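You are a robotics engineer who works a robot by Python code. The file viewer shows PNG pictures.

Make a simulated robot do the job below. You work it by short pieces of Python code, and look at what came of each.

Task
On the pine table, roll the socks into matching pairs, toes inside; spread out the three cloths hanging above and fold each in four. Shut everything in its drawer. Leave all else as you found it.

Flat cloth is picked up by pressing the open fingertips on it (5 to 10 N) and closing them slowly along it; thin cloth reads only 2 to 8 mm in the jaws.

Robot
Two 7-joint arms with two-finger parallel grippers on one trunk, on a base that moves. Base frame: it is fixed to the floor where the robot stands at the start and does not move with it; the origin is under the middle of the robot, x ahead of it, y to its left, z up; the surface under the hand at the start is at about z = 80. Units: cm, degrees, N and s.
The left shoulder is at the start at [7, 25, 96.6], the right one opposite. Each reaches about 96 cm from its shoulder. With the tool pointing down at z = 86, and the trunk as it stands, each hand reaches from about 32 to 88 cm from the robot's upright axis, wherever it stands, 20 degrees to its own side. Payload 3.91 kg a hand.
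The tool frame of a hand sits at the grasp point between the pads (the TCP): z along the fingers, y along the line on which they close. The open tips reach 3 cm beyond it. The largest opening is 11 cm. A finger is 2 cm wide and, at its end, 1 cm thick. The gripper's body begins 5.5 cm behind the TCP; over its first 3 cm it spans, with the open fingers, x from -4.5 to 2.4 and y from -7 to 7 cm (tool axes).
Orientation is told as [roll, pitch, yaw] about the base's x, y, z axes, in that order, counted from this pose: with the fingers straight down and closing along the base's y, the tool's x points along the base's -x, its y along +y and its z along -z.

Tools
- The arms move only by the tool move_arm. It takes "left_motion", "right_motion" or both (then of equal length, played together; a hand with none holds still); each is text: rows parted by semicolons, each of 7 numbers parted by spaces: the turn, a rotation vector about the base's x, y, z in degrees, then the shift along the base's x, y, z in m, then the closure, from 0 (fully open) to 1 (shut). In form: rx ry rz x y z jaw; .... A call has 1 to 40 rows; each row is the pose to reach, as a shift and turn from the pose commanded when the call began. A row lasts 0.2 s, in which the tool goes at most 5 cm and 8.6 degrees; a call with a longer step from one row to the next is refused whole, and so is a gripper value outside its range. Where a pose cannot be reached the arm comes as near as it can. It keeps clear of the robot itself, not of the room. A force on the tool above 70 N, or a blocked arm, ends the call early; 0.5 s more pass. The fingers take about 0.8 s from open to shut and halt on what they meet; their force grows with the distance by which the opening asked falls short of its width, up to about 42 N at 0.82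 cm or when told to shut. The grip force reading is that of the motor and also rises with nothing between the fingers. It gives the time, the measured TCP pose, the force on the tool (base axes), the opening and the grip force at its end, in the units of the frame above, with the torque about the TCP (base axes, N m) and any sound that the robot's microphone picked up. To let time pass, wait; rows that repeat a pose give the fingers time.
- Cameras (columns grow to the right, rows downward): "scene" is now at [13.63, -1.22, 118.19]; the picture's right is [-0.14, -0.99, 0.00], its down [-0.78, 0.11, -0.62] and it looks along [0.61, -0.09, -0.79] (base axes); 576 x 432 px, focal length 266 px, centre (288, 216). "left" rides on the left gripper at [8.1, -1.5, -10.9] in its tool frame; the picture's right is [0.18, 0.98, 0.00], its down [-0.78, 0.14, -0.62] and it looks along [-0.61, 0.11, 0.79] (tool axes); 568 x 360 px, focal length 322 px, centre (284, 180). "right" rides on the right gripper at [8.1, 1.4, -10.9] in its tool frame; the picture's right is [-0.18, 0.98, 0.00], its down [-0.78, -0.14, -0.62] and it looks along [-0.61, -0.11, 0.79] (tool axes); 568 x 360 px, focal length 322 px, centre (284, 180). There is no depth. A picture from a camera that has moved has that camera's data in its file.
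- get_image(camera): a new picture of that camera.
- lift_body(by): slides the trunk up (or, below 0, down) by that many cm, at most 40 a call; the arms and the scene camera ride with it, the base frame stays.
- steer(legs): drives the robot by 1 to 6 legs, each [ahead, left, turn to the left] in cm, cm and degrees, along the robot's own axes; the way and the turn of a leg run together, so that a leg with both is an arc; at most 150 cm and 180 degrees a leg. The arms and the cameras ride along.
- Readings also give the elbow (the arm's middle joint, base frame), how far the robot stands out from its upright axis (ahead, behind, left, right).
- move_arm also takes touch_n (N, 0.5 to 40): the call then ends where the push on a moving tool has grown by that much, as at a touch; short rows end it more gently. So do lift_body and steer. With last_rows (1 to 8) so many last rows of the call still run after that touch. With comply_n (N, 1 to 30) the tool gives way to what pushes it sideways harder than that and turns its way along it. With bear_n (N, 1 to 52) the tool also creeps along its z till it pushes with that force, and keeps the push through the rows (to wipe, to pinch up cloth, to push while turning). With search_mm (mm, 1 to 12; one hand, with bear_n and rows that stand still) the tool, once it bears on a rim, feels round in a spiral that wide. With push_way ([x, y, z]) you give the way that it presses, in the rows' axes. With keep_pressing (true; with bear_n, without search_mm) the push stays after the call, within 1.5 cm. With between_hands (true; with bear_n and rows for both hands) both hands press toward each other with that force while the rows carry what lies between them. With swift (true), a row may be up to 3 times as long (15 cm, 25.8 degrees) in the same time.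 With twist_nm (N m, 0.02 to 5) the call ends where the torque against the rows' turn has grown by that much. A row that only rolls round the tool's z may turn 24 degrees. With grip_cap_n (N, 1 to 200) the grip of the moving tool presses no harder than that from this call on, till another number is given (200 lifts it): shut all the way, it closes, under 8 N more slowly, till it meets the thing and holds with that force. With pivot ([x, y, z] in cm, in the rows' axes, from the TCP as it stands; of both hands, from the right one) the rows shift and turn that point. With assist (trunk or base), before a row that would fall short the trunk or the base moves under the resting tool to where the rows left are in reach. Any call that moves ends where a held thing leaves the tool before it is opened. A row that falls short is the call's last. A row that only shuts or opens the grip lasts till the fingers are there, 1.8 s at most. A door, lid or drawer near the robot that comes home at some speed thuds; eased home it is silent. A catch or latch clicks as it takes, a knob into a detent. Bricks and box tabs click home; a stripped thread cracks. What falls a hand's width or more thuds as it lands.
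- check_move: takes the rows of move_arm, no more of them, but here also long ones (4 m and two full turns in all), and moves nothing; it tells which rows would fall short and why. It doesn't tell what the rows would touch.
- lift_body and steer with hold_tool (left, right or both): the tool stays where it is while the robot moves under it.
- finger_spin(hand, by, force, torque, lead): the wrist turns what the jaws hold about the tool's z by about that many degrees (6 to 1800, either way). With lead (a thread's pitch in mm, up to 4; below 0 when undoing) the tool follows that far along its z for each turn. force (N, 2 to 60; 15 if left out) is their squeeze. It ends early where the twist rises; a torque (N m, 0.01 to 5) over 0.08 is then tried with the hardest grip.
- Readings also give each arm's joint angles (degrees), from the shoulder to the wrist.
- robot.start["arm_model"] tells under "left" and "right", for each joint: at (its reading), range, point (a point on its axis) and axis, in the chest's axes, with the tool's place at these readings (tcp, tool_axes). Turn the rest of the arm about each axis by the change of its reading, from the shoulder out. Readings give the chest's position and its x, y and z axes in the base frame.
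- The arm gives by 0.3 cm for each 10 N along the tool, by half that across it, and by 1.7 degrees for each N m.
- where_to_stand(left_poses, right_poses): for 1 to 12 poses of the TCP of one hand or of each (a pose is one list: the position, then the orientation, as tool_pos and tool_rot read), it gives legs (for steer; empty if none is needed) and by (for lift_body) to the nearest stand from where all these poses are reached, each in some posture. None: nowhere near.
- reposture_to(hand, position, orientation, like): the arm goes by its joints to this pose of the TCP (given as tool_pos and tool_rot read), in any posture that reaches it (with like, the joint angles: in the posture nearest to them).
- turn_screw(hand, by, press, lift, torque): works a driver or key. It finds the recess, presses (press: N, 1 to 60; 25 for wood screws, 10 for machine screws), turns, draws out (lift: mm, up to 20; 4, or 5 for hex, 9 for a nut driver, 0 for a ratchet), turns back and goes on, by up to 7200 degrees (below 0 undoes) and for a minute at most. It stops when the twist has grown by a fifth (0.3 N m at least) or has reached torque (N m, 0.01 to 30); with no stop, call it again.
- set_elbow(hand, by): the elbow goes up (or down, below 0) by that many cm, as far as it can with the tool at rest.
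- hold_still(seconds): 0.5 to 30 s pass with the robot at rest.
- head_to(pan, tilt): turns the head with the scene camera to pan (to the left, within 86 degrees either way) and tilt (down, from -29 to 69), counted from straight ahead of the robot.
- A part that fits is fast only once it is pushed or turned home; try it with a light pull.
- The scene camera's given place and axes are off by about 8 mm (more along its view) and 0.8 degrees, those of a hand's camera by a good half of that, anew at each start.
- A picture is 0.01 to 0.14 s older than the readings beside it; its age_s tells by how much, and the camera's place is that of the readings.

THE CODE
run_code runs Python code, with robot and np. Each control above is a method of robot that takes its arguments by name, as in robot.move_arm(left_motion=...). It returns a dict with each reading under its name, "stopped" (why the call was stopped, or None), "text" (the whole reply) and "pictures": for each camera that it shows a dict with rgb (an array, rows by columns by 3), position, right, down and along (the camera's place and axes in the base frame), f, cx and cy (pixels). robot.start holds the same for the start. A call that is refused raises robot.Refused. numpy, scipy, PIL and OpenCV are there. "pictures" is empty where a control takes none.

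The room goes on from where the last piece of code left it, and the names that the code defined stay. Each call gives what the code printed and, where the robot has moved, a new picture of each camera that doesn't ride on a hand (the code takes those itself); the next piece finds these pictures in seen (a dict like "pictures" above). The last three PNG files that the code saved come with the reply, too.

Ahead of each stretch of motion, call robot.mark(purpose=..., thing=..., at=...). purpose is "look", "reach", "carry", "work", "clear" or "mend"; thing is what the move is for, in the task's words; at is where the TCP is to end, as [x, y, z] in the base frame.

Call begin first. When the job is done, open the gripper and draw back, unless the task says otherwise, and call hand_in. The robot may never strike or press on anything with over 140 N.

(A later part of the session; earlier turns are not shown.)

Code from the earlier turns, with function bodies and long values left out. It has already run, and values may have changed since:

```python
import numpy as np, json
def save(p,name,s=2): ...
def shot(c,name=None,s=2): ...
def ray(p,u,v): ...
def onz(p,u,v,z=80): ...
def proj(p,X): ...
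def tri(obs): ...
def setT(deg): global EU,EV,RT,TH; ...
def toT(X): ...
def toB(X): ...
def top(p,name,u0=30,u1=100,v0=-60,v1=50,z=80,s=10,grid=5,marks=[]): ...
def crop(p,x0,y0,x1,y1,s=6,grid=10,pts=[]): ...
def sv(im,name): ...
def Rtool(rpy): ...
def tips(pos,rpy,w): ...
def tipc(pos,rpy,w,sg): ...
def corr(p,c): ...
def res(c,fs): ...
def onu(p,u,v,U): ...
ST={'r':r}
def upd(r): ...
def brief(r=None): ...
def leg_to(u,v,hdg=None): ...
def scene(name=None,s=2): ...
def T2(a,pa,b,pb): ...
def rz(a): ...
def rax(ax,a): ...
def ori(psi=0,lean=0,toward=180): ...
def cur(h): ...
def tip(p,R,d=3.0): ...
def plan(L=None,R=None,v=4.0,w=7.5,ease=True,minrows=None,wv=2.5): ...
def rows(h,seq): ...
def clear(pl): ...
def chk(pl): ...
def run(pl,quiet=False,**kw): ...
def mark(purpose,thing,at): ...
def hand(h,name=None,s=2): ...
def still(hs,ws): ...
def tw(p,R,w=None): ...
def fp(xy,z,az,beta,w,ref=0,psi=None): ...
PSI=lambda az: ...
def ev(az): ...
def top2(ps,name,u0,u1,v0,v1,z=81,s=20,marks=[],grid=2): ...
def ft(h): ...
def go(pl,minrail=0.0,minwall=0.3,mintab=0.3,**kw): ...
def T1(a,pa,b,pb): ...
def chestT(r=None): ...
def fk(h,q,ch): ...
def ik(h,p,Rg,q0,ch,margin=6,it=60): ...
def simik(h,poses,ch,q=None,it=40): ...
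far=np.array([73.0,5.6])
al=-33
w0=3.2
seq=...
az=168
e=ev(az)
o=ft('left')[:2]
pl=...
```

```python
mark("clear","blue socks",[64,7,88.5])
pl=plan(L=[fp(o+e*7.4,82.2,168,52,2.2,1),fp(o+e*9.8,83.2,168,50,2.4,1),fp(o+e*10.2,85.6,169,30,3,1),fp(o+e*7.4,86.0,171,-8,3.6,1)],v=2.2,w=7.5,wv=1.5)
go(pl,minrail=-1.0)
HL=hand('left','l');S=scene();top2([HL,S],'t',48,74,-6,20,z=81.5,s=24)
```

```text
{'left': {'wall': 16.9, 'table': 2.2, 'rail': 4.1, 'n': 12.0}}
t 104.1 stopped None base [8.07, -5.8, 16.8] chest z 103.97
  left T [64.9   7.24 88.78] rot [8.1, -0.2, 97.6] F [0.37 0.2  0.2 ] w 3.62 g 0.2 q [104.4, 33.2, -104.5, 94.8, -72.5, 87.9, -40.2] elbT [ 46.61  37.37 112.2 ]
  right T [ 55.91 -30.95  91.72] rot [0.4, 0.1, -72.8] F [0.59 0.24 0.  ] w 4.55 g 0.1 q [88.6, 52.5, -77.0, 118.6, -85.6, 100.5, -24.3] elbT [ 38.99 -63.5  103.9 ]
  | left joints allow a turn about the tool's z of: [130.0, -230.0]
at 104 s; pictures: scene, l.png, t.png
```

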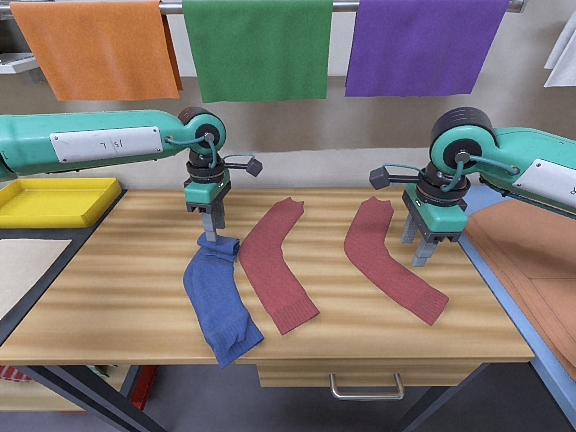

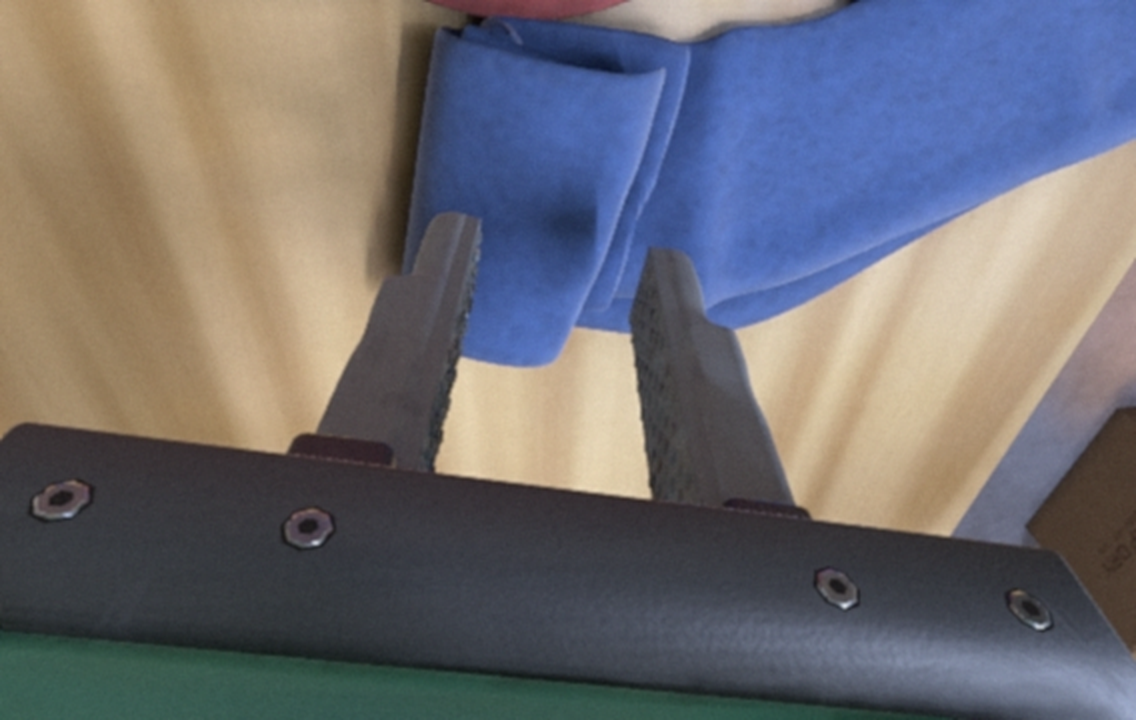

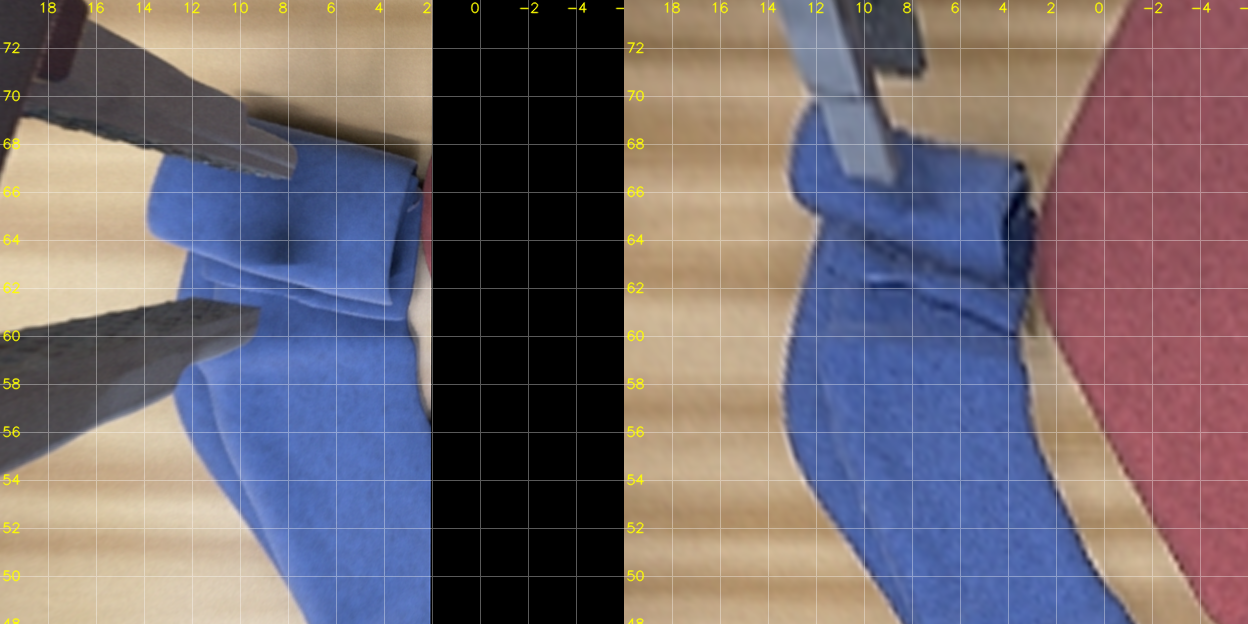

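```python
def capture(h,far,az,al=-33,w0=3.4,depth=2.9,zt=80.65,minrail=-1.0,pic='l0',minwall=0.3):
    e=ev(az);far=np.array(far);k='L' if h=='left' else 'R'
    pl=plan(**{k:[fp(far+e*1.0,zt+3.2,az,al*0.45,w0+0.2,-1),fp(far-e*0.3,zt+1.3,az,al*0.8,w0,-1),fp(far,zt,az,al,w0,-1)]},v=2)
    n=6
    for i in range(1,n+1):
        f=i/n;pl[h].append(fp(far+e*(depth-0.5)*f,zt,az,al,w0+(0.9-w0)*(max(0,i-1)/(n-1)),-1))
    pl[h]+=[fp(far+e*(depth-0.35),zt,az,al,0,-1)]*2
    go(pl,minrail=minrail,minwall=minwall)
    return hand(h,pic)
mark("reach","blue roll",[68,7.5,83.4])
HL=capture('left',[68.9,7.3],166,al=-35,w0=3.6,depth=3.2)
```

```text
{'left': {'wall': 5.3, 'table': 3.8, 'rail': 0.9, 'n': 13.0}}
t 107.1 stopped None base [8.07, -5.8, 16.8] chest z 103.96
  left T [67.61  7.6  83.44] rot [34.8, -0.4, 93.0] F [-0.4  -1.34  5.7 ] w 0.5 g 34.0 q [97.7, 20.0, -111.9, 68.5, -58.2, 104.9, -58.4] elbT [ 51.02  29.17 108.4 ]
  right T [ 55.93 -31.    91.71] rot [0.4, 0.1, -72.8] F [ 0.69  0.21 -0.1 ] w 4.55 g 0.0 q [88.6, 52.5, -77.0, 118.6, -85.6, 100.5, -24.3] elbT [ 39.02 -63.38 103.81]
  | left joints allow a turn about the tool's z of: [110.0, -240.0]
at 107 s; pictures: scene, l0.png
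```

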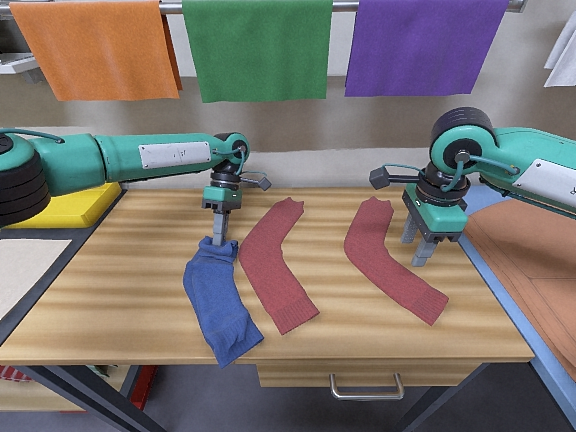

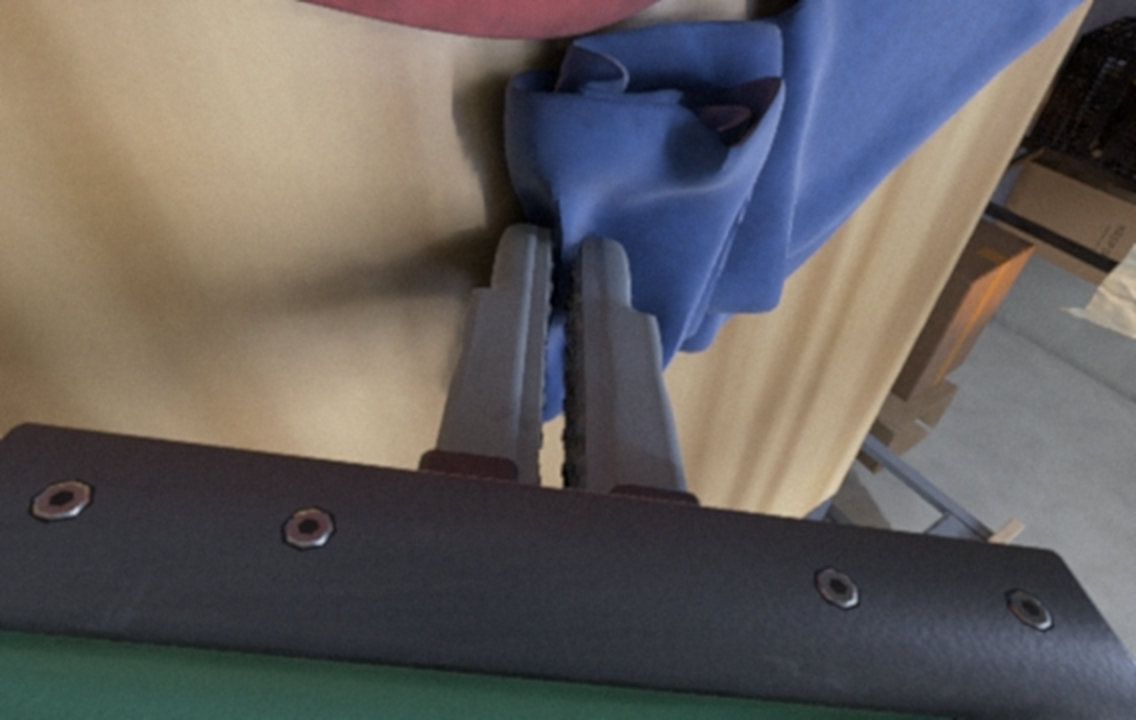

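```python
def flip(h,az0,az1,st,free,D=(0,0),zend=82.8,bmax=56,minrail=-1.0,psi0=None):
    """free: length of bundle sticking out of the jaws; st: final advance of the tips"""
    azm=(az0+az1)/2;e=ev(azm);o=ft(h)[:2];D=np.array(D,float);k='L' if h=='left' else 'R'
    zc=81.0+free;sc=min(free*0.6,2.5)
    W=[(0,0.15,82.5,-18,0),(0.3,0.6,zc+0.4,5,0.2),(0.9,0.95,zc+1.8,30,0.4),(sc-0.5,1,zc+1.0,52,0.55),(sc+0.3,1,zc-0.1,bmax,0.65),(sc+(st-sc)*0.4,1,zc-0.6,bmax,0.8),(sc+(st-sc)*0.75,1,(zc+zend*2)/3,bmax-2,0.93),(st,1,zend,52,1)]
    pl=plan(**{k:[fp(o+e*s+D*d,z,az0+(az1-az0)*f,b,0) for s,d,z,b,f in W]},v=1.8,w=7.5)
    go(pl,minrail=minrail);return o+e*st+D
mark("work","roll the blue socks",[58,9.5,84.6])
end=flip('left',166,186,9.2,3.6,D=(3.4,1.6))
HL=hand('left','l');S=scene('s')
```

```text
{'left': {'wall': 8.0, 'table': 2.5, 'rail': 2.2, 'n': 18.0}}
t 111.0 stopped None base [8.07, -5.8, 16.8] chest z 103.92
  left T [57.78 10.07 84.45] rot [-52.3, -0.1, 112.3] F [ 0.57  1.19 -1.4 ] w 0.4 g 30.2 q [99.7, 44.1, -116.4, 137.8, -151.7, 86.1, 20.0] elbT [ 42.76  43.66 108.21]
  right T [ 55.93 -30.96  91.73] rot [0.4, 0.1, -72.8] F [ 0.33 -0.31  0.  ] w 4.55 g 0.1 q [88.6, 52.5, -77.0, 118.4, -85.6, 100.5, -24.3] elbT [ 39.02 -63.38 103.81]
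  | left joints allow a turn about the tool's z of: [220.0, -180.0]
at 111 s; pictures: scene, l.png, s.png
```

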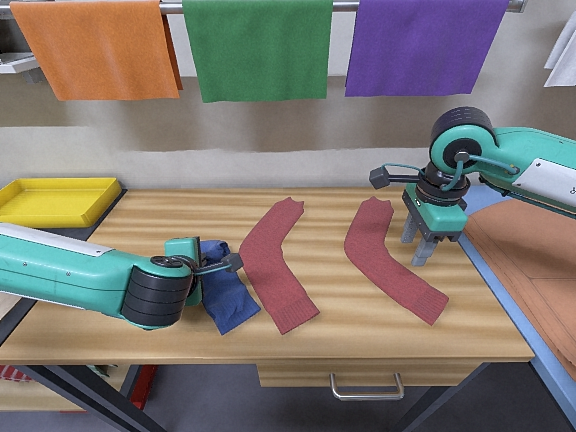

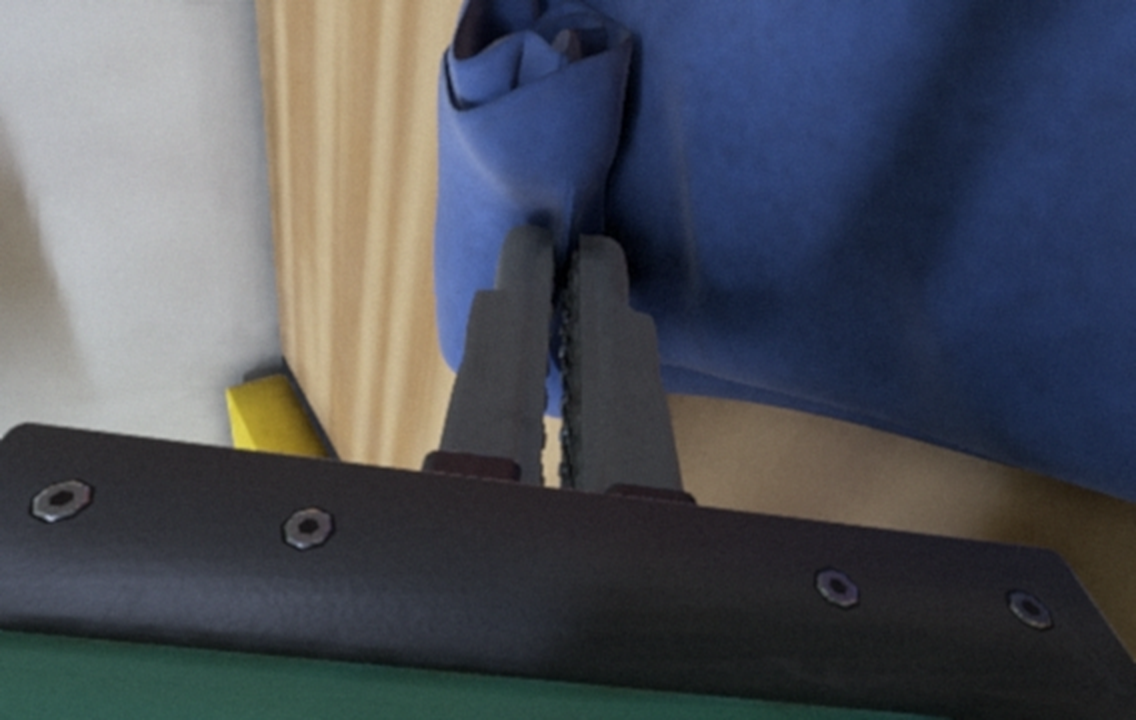

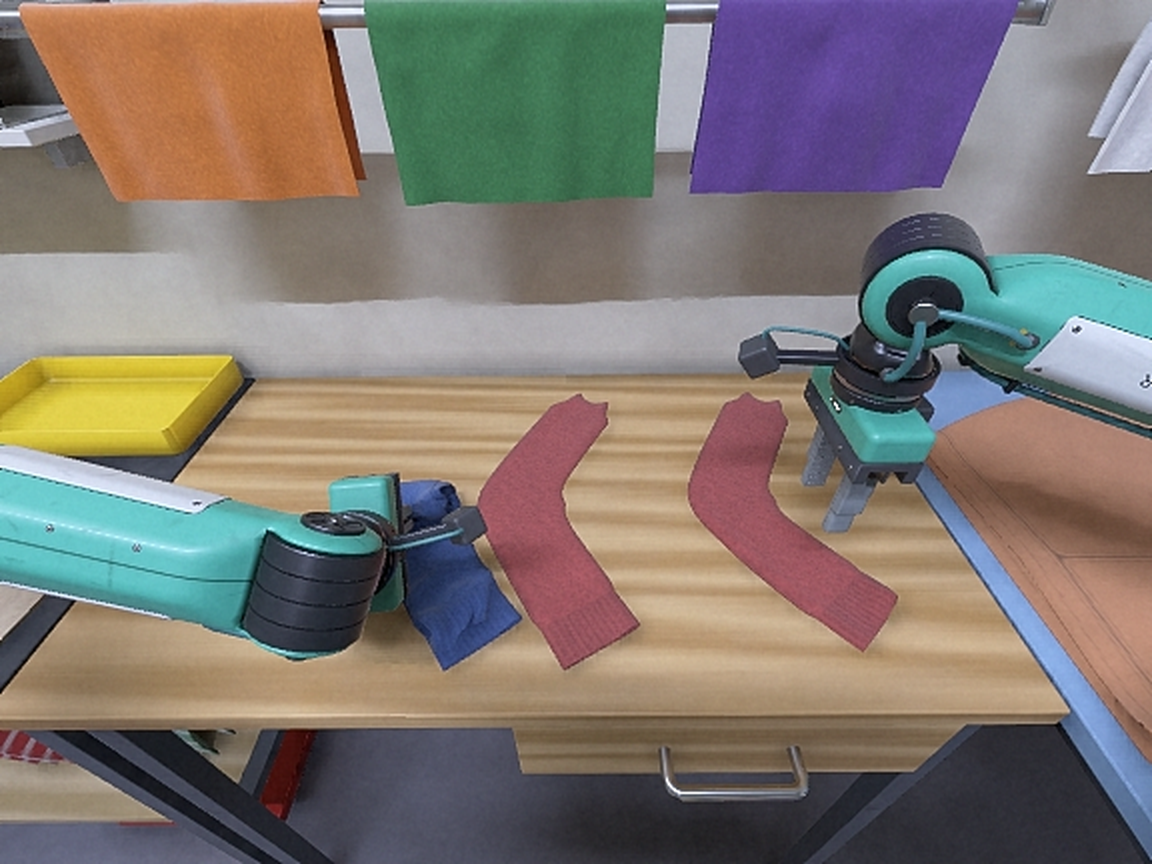

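```python
def release(h,end,az,az2=None,z=82.8,back=True,minrail=-1.0):
    e=ev(az);k='L' if h=='left' else 'R';az2=az if az2 is None else az2
    W=[fp(end+e*0.6,z-0.2,az,52,2.4,1),fp(end+e*3.0,z+0.8,az,50,2.6,1),fp(end+e*3.4,z+3.2,az,30,3.2,1)]
    if back: W.append(fp(end-e*0.2,z+3.8,az2,-8,4.0,1))
    go(plan(**{k:W},v=2.2,w=7.5,wv=1.5),minrail=minrail)
mark("clear","blue socks",[63,10,89.5])
release('left',end,186,188)
HL=hand('left','l');S=scene();top2([HL,S],'t',44,72,-6,20,z=81.8,s=24)
```

```text
{'left': {'wall': 19.4, 'table': 2.5, 'rail': 6.1, 'n': 12.0}}
t 114.0 stopped None base [8.07, -5.8, 16.8] chest z 103.93
  left T [62.75 10.65 89.34] rot [8.7, 0.1, 114.5] F [-0.51  0.05  0.6 ] w 3.9 g 0.0 q [103.9, 40.2, -102.2, 100.0, -72.3, 88.5, -24.3] elbT [ 44.08  41.48 111.2 ]
  right T [ 55.93 -30.95  91.73] rot [0.4, 0.1, -72.7] F [0.63 0.02 0.  ] w 4.55 g 0.1 q [88.6, 52.5, -77.0, 118.5, -85.6, 100.5, -24.3] elbT [ 39.02 -63.38 103.81]
  | left joints allow a turn about the tool's z of: [150.0, -210.0]
at 114 s; pictures: scene, l.png, t.png
```

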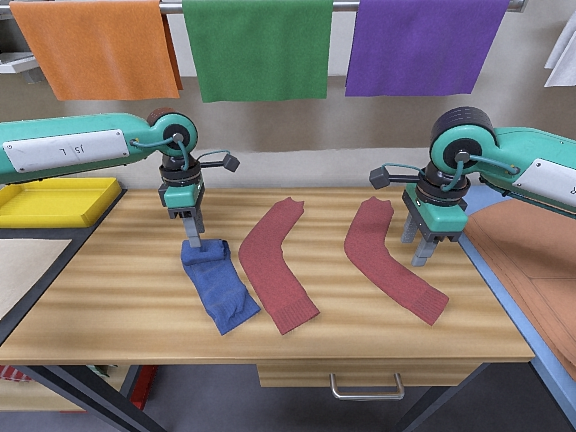

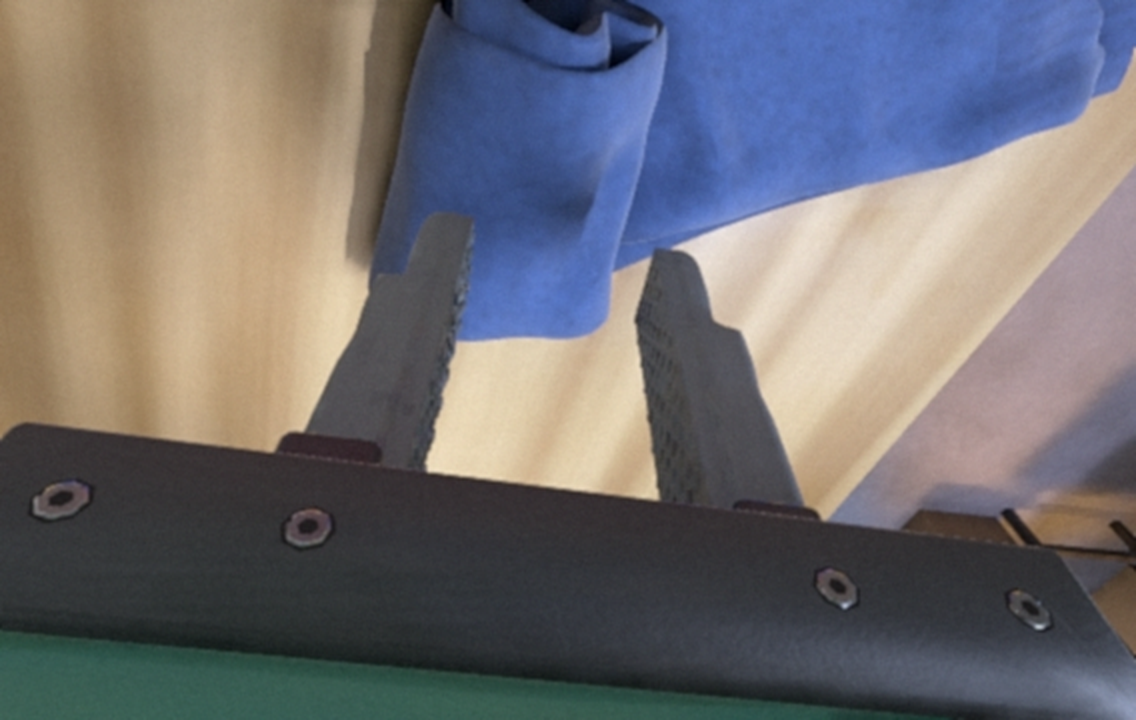

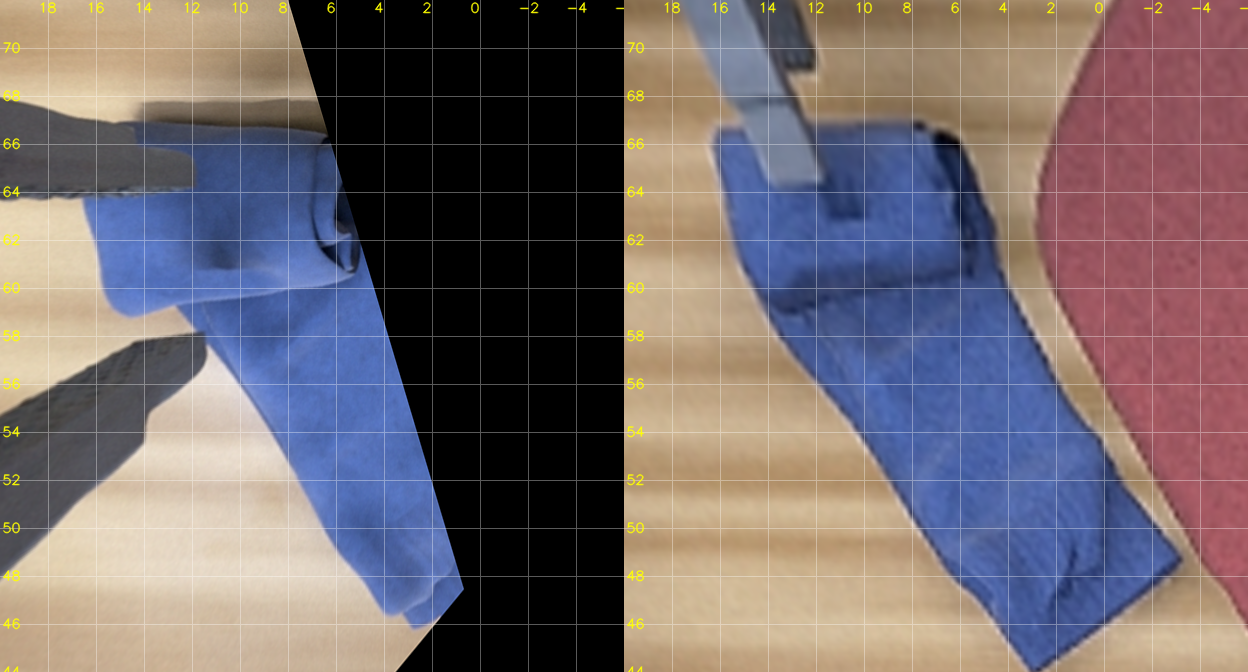

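```python
def flip(h,az0,az1,st,free,D=(0,0),zend=82.8,bmax=56,minrail=-1.0,azm=None,dry=False):
    azm=(az0+az1)/2 if azm is None else azm
    e=ev(azm);o=ft(h)[:2];D=np.array(D,float);k='L' if h=='left' else 'R'
    zc=81.0+free;sc=min(free*0.6,2.5)
    W=[(0,0.15,82.5,-18,0),(0.3,0.6,zc+0.4,5,0.2),(0.9,0.95,zc+1.8,30,0.4),(sc-0.5,1,zc+1.0,52,0.55),(sc+0.3,1,zc-0.1,bmax,0.65),(sc+(st-sc)*0.4,1,zc-0.6,bmax,0.8),(sc+(st-sc)*0.75,1,(zc+zend*2)/3,bmax-2,0.93),(st,1,zend,52,1)]
    pl=plan(**{k:[fp(o+e*s+D*d,z,az0+(az1-az0)*f,b,0) for s,d,z,b,f in W]},v=1.8,w=7.5)
    t=robot.check_move(**{h+'_motion':rows(h,pl[h])})['text'];print(t)
    if dry or not t.startswith('every row'): return None
    go(pl,minrail=minrail);return o+e*st+D
mark("reach","blue roll",[66,10.8,83.4])
HL=capture('left',[67.5,10.7],182,al=-35,w0=4.6,depth=3.8,zt=80.7)
mark("work","roll the blue socks",[59,9.5,84.8])
end=flip('left',182,210,10.2,3.9,D=(7,4.4),zend=83.0,azm=203)
HL=hand('left','l');S=scene('s')
```

```text
{'left': {'wall': 6.8, 'table': 3.8, 'rail': 1.5, 'n': 14.0}}
t 117.2 stopped None base [8.07, -5.8, 16.8] chest z 103.88
  left T [65.56 10.6  83.56] rot [34.7, -0.5, 109.0] F [0.21 0.35 7.7 ] w 0.75 g 33.1 q [94.3, 29.6, -104.3, 75.5, -58.3, 103.2, -42.2] elbT [ 48.76  35.16 106.1 ]
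  right T [ 55.92 -31.    91.71] rot [0.4, 0.1, -72.8] F [ 0.67 -0.2  -0.1 ] w 4.55 g 0.1 q [88.7, 52.5, -77.0, 118.5, -85.5, 100.5, -24.3] elbT [ 39.02 -63.38 103.81]
  | left joints allow a turn about the tool's z of: [130.0, -230.0]
every row is in reach
{'left': {'wall': 9.7, 'table': 2.7, 'rail': 3.0, 'n': 18.0}}
t 121.4 stopped None base [8.07, -5.8, 16.8] chest z 103.87
  left T [59.41  9.73 84.61] rot [-52.3, -0.3, 136.5] F [-0.15  0.88 -1.4 ] w 0.65 g 28.4 q [101.3, 31.9, -115.6, 128.9, -136.0, 102.2, 39.0] elbT [ 47.53  36.69 109.89]
  right T [ 55.94 -30.98  91.7 ] rot [0.4, 0.1, -72.7] F [ 0.35 -0.21  0.4 ] w 4.55 g 0.1 q [88.7, 52.5, -77.0, 118.5, -85.5, 100.5, -24.3] elbT [ 39.02 -63.38 103.81]
  | left joints allow a turn about the tool's z of: [230.0, -150.0]
at 121 s; pictures: scene, l0.png, l.png, s.png
```

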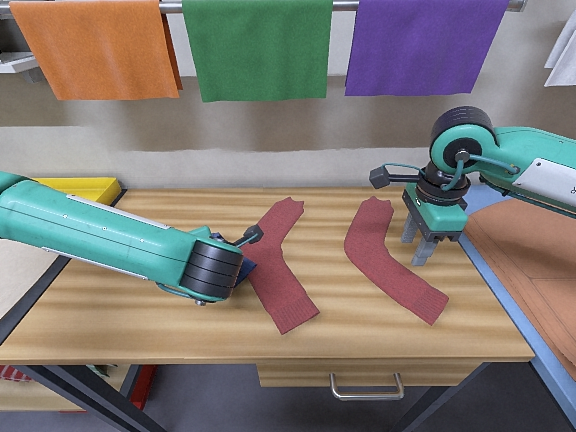

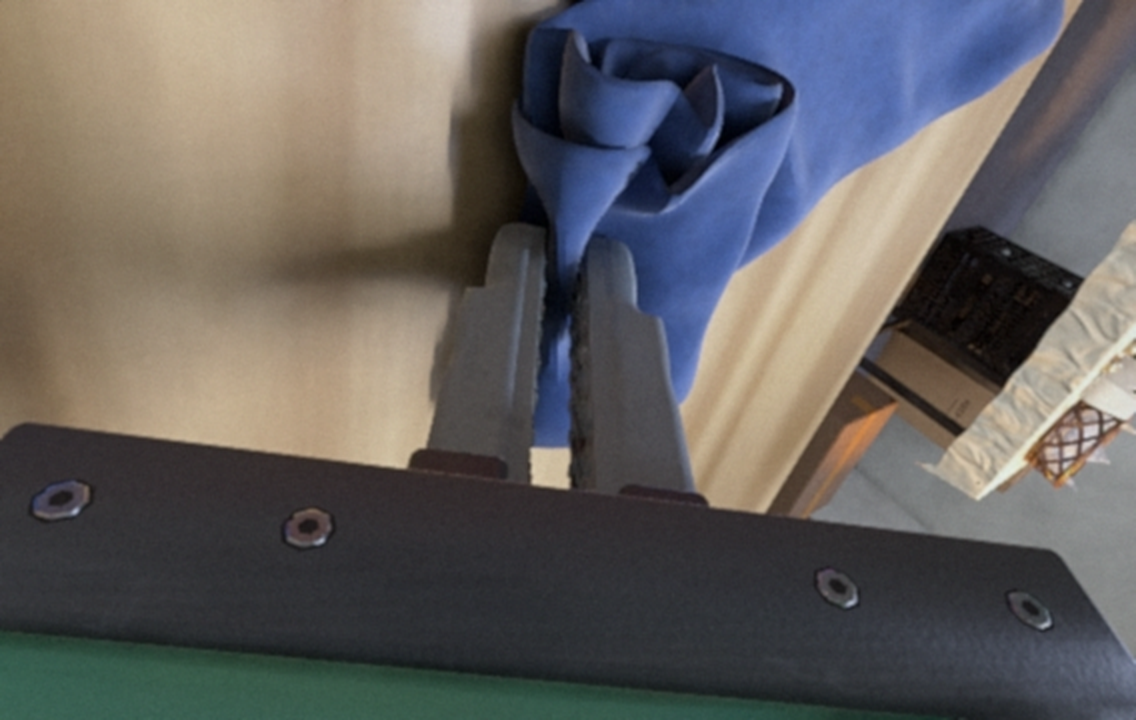

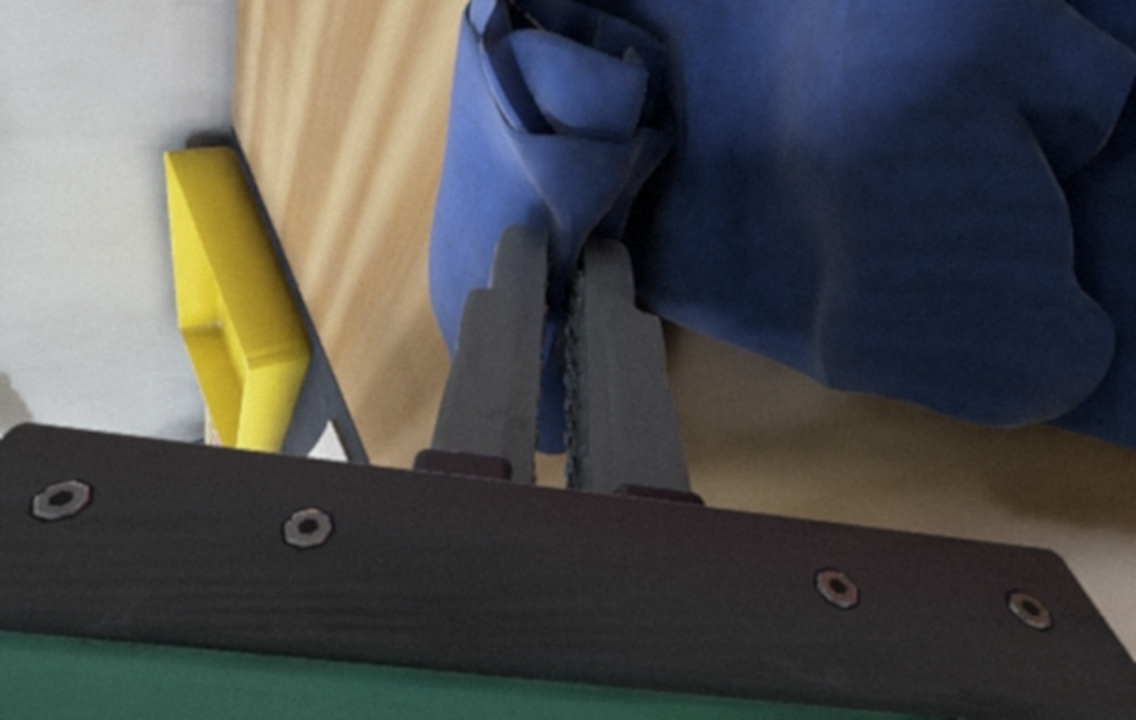

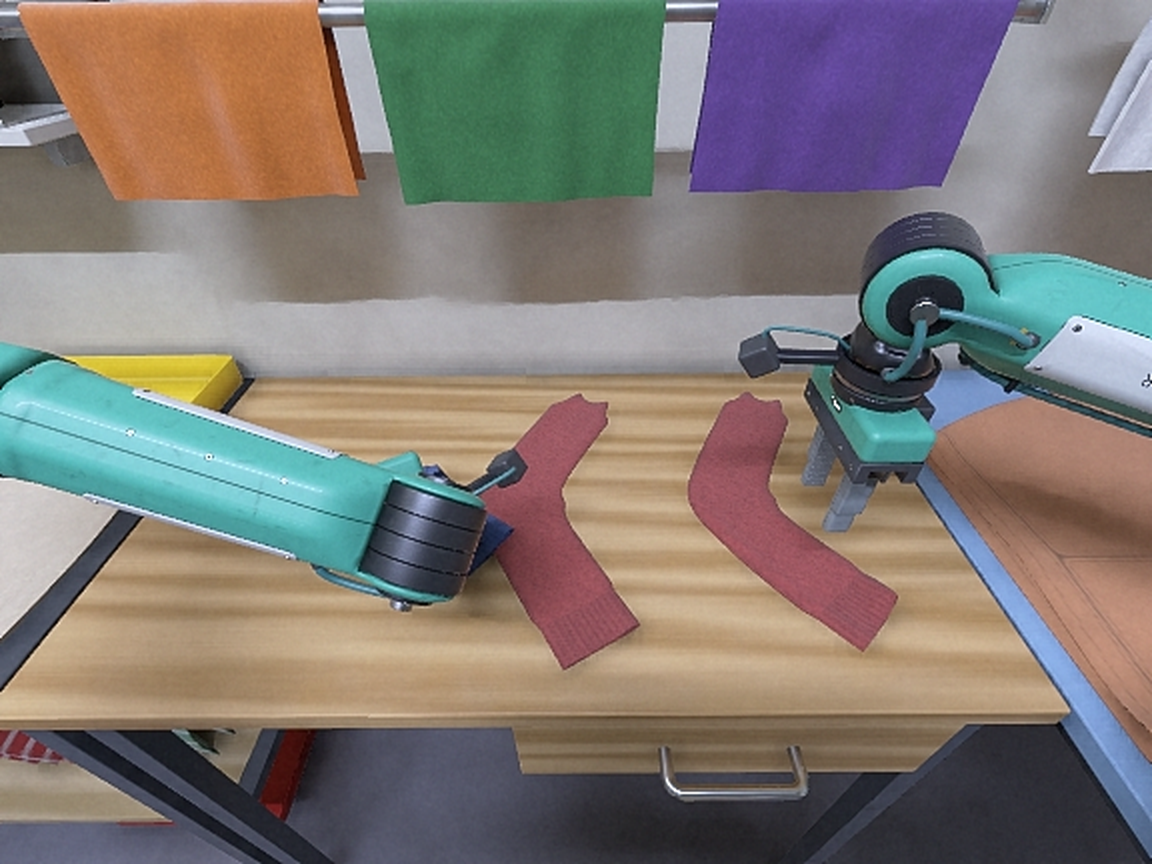

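```python
mark("clear","blue socks",[64,12,89.7])
release('left',end,210,212,z=83.0)
HL=hand('left','l');S=scene('s');top2([HL,S],'t',48,76,-4,22,z=81.8,s=24)
```

```text
{'left': {'wall': 17.4, 'table': 2.7, 'rail': 5.5, 'n': 12.0}}
t 124.1 stopped None base [8.07, -5.8, 16.8] chest z 103.96
  left T [63.66 12.41 89.47] rot [8.4, 0.1, 138.7] F [0.28 0.23 0.7 ] w 3.95 g 0.0 q [99.7, 43.7, -96.4, 99.7, -74.9, 89.3, -2.5] elbT [ 42.97  43.37 108.9 ]
  right T [ 55.92 -30.92  91.71] rot [0.4, 0.1, -72.8] F [ 0.04 -0.22 -0.1 ] w 4.55 g 0.0 q [88.6, 52.5, -77.0, 118.5, -85.6, 100.5, -24.3] elbT [ 39.02 -63.38 103.81]
  | left joints allow a turn about the tool's z of: [170.0, -180.0]
at 124 s; pictures: scene, l.png, s.png, t.png
```

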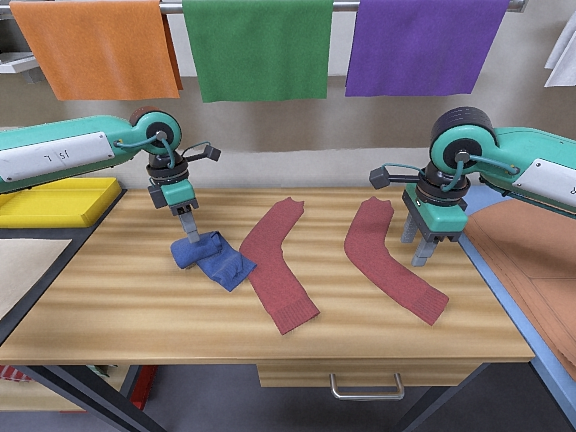

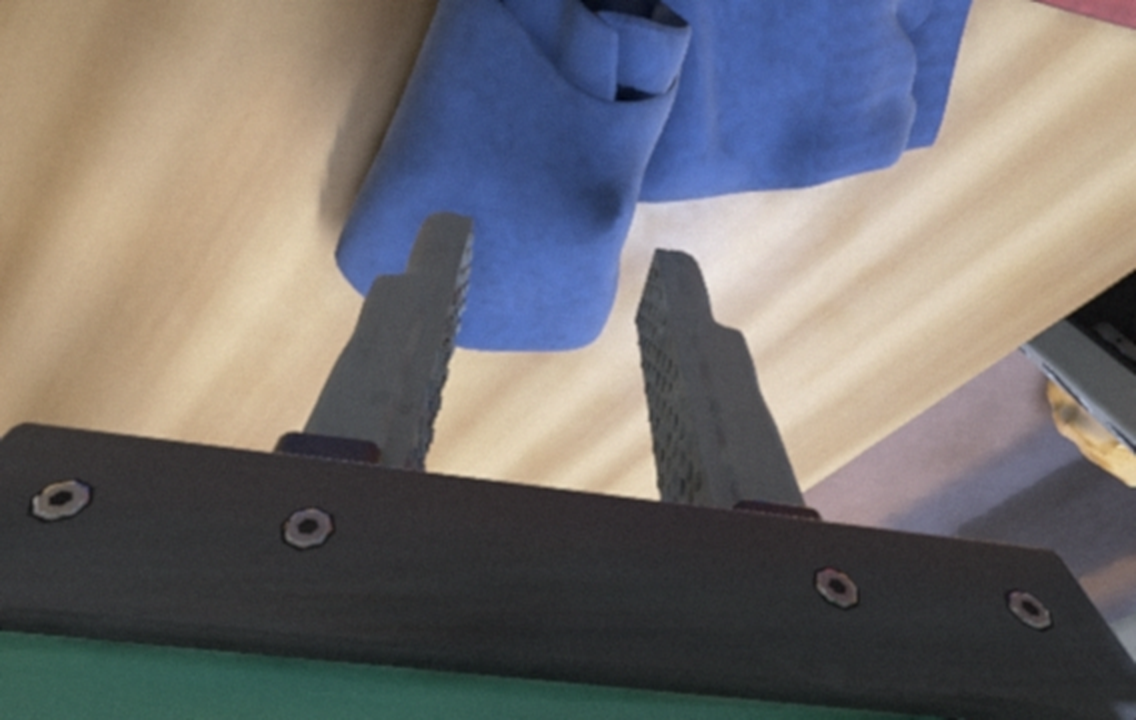

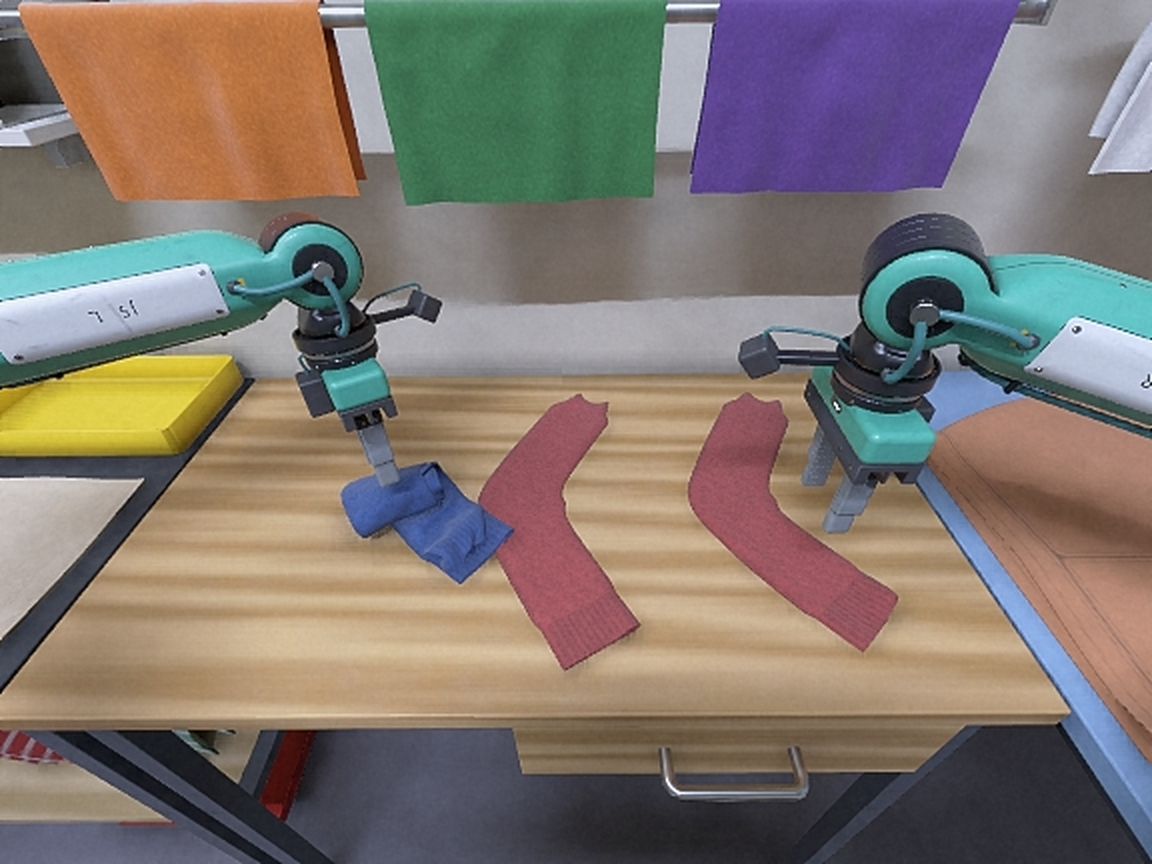

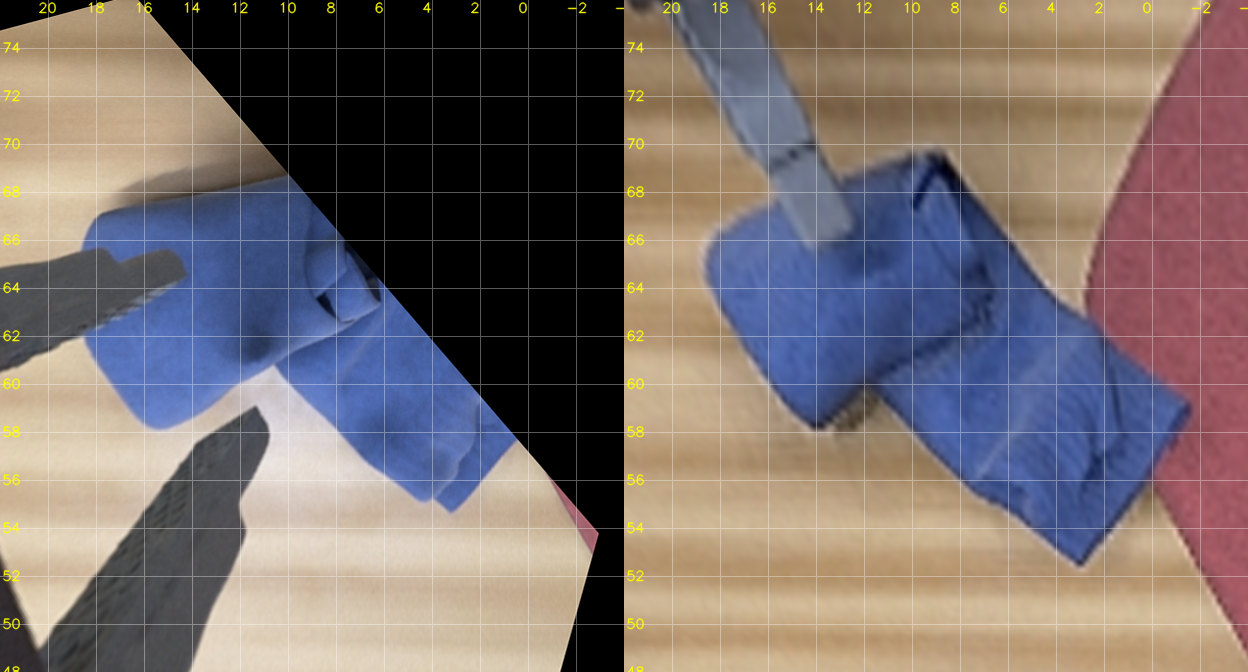

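```python
mark("reach","blue roll",[66.5,12.5,83.4])
HL=capture('left',[68.6,12.8],200,al=-35,w0=5.0,depth=4.0,zt=80.7)
o=ft('left')[:2];print(o)
e=ev(226);D=np.array([20.5,18.5]);free=4.3;zc=81+free
W=[(0,0.02,82.5,-18,200),(0.2,0.1,zc,8,205),(0.5,0.3,zc+1.4,34,211),(1.0,0.65,zc+1.4,50,216),(2.0,0.97,zc+0.8,54,218),(2.8,1,zc-0.2,56,220),(6.0,1,zc-0.7,56,224),(9.0,1,84.0,54,227),(11.2,1,83.3,52,228)]
pl=plan(L=[fp(o+e*s+D*d,z,a,b,0) for s,d,z,b,a in W],v=2.4,w=7.5);chk(pl)
```

```text
{'left': {'wall': 6.5, 'table': 3.8, 'rail': 1.2, 'n': 14.0}}
t 127.7 stopped None base [8.07, -5.8, 16.8] chest z 103.96
  left T [66.64 12.12 83.73] rot [35.0, 0.1, 126.8] F [ 1.64  1.28 12.9 ] w 1.1 g 42.1 q [88.6, 34.7, -94.5, 74.9, -59.2, 101.6, -27.9] elbT [ 47.1   38.29 103.01]
  right T [ 55.89 -30.96  91.72] rot [0.4, 0.1, -72.8] F [ 0.73 -0.01  0.1 ] w 4.55 g 0.1 q [88.6, 52.5, -77.0, 118.5, -85.6, 100.5, -24.3] elbT [ 39.02 -63.38 103.81]
  | left joints allow a turn about the tool's z of: [150.0, -220.0]
[65.03 11.53]
{'left': {'wall': np.float64(7.1), 'table': np.float64(3.0), 'rail': np.float64(2.9), 'n': 22}}
every row is in reach
at 129 s; pictures: scene, l0.png
```

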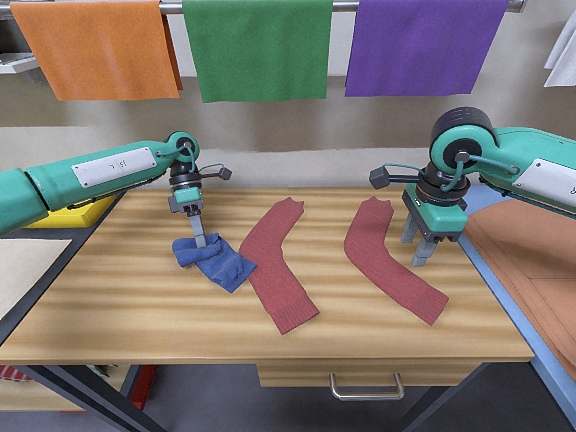

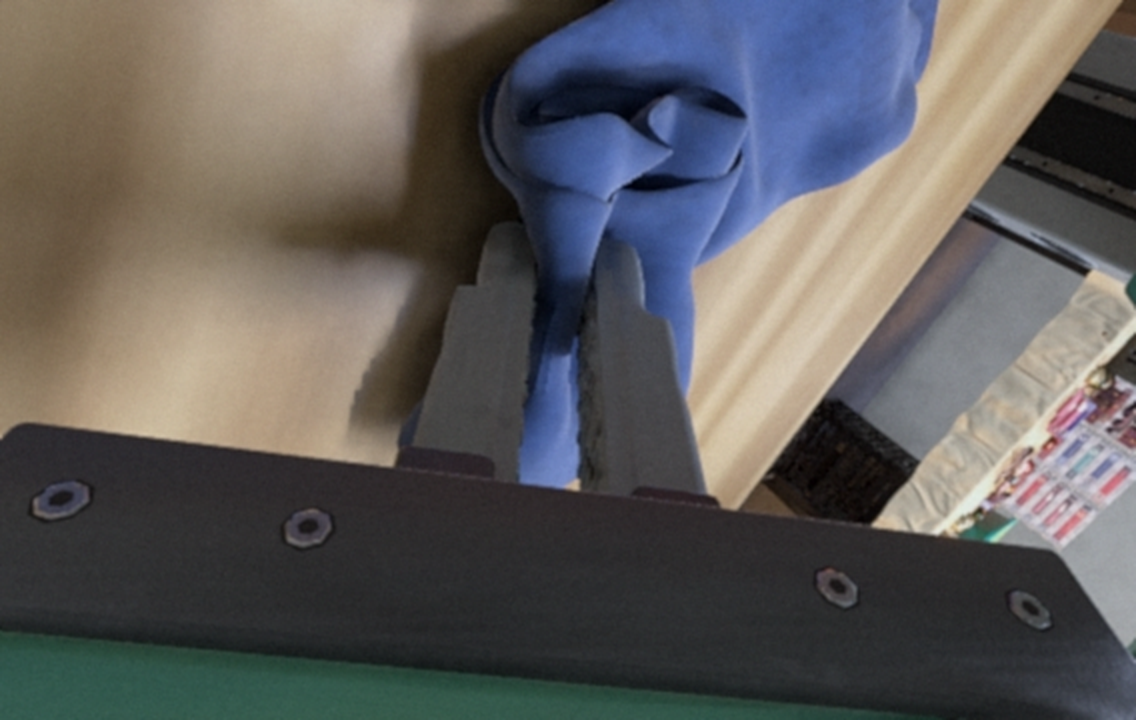

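```python
mark("work","roll the blue socks",[76,20,85])
go(pl)
end=o+e*11.2+D
HL=hand('left','l');S=scene('s')
```

```text
{'left': {'wall': 7.1, 'table': 3.0, 'rail': 2.9, 'n': 22.0}}
t 133.5 stopped None base [8.07, -5.8, 16.8] chest z 103.91
  left T [76.04 20.08 84.7 ] rot [-52.5, -0.2, 154.8] F [-0.09  0.76 -1.1 ] w 0.95 g 39.1 q [97.8, 35.1, -111.7, 97.7, -134.6, 93.4, 25.5] elbT [ 46.66  38.6  107.79]
  right T [ 55.92 -30.93  91.72] rot [0.4, 0.1, -72.7] F [ 0.41 -0.02  0.  ] w 4.55 g 0.0 q [88.7, 52.5, -77.0, 118.5, -85.5, 100.6, -24.3] elbT [ 39.02 -63.38 103.81]
  | left joints allow a turn about the tool's z of: [210.0, -170.0]
at 134 s; pictures: scene, l.png, s.png
```

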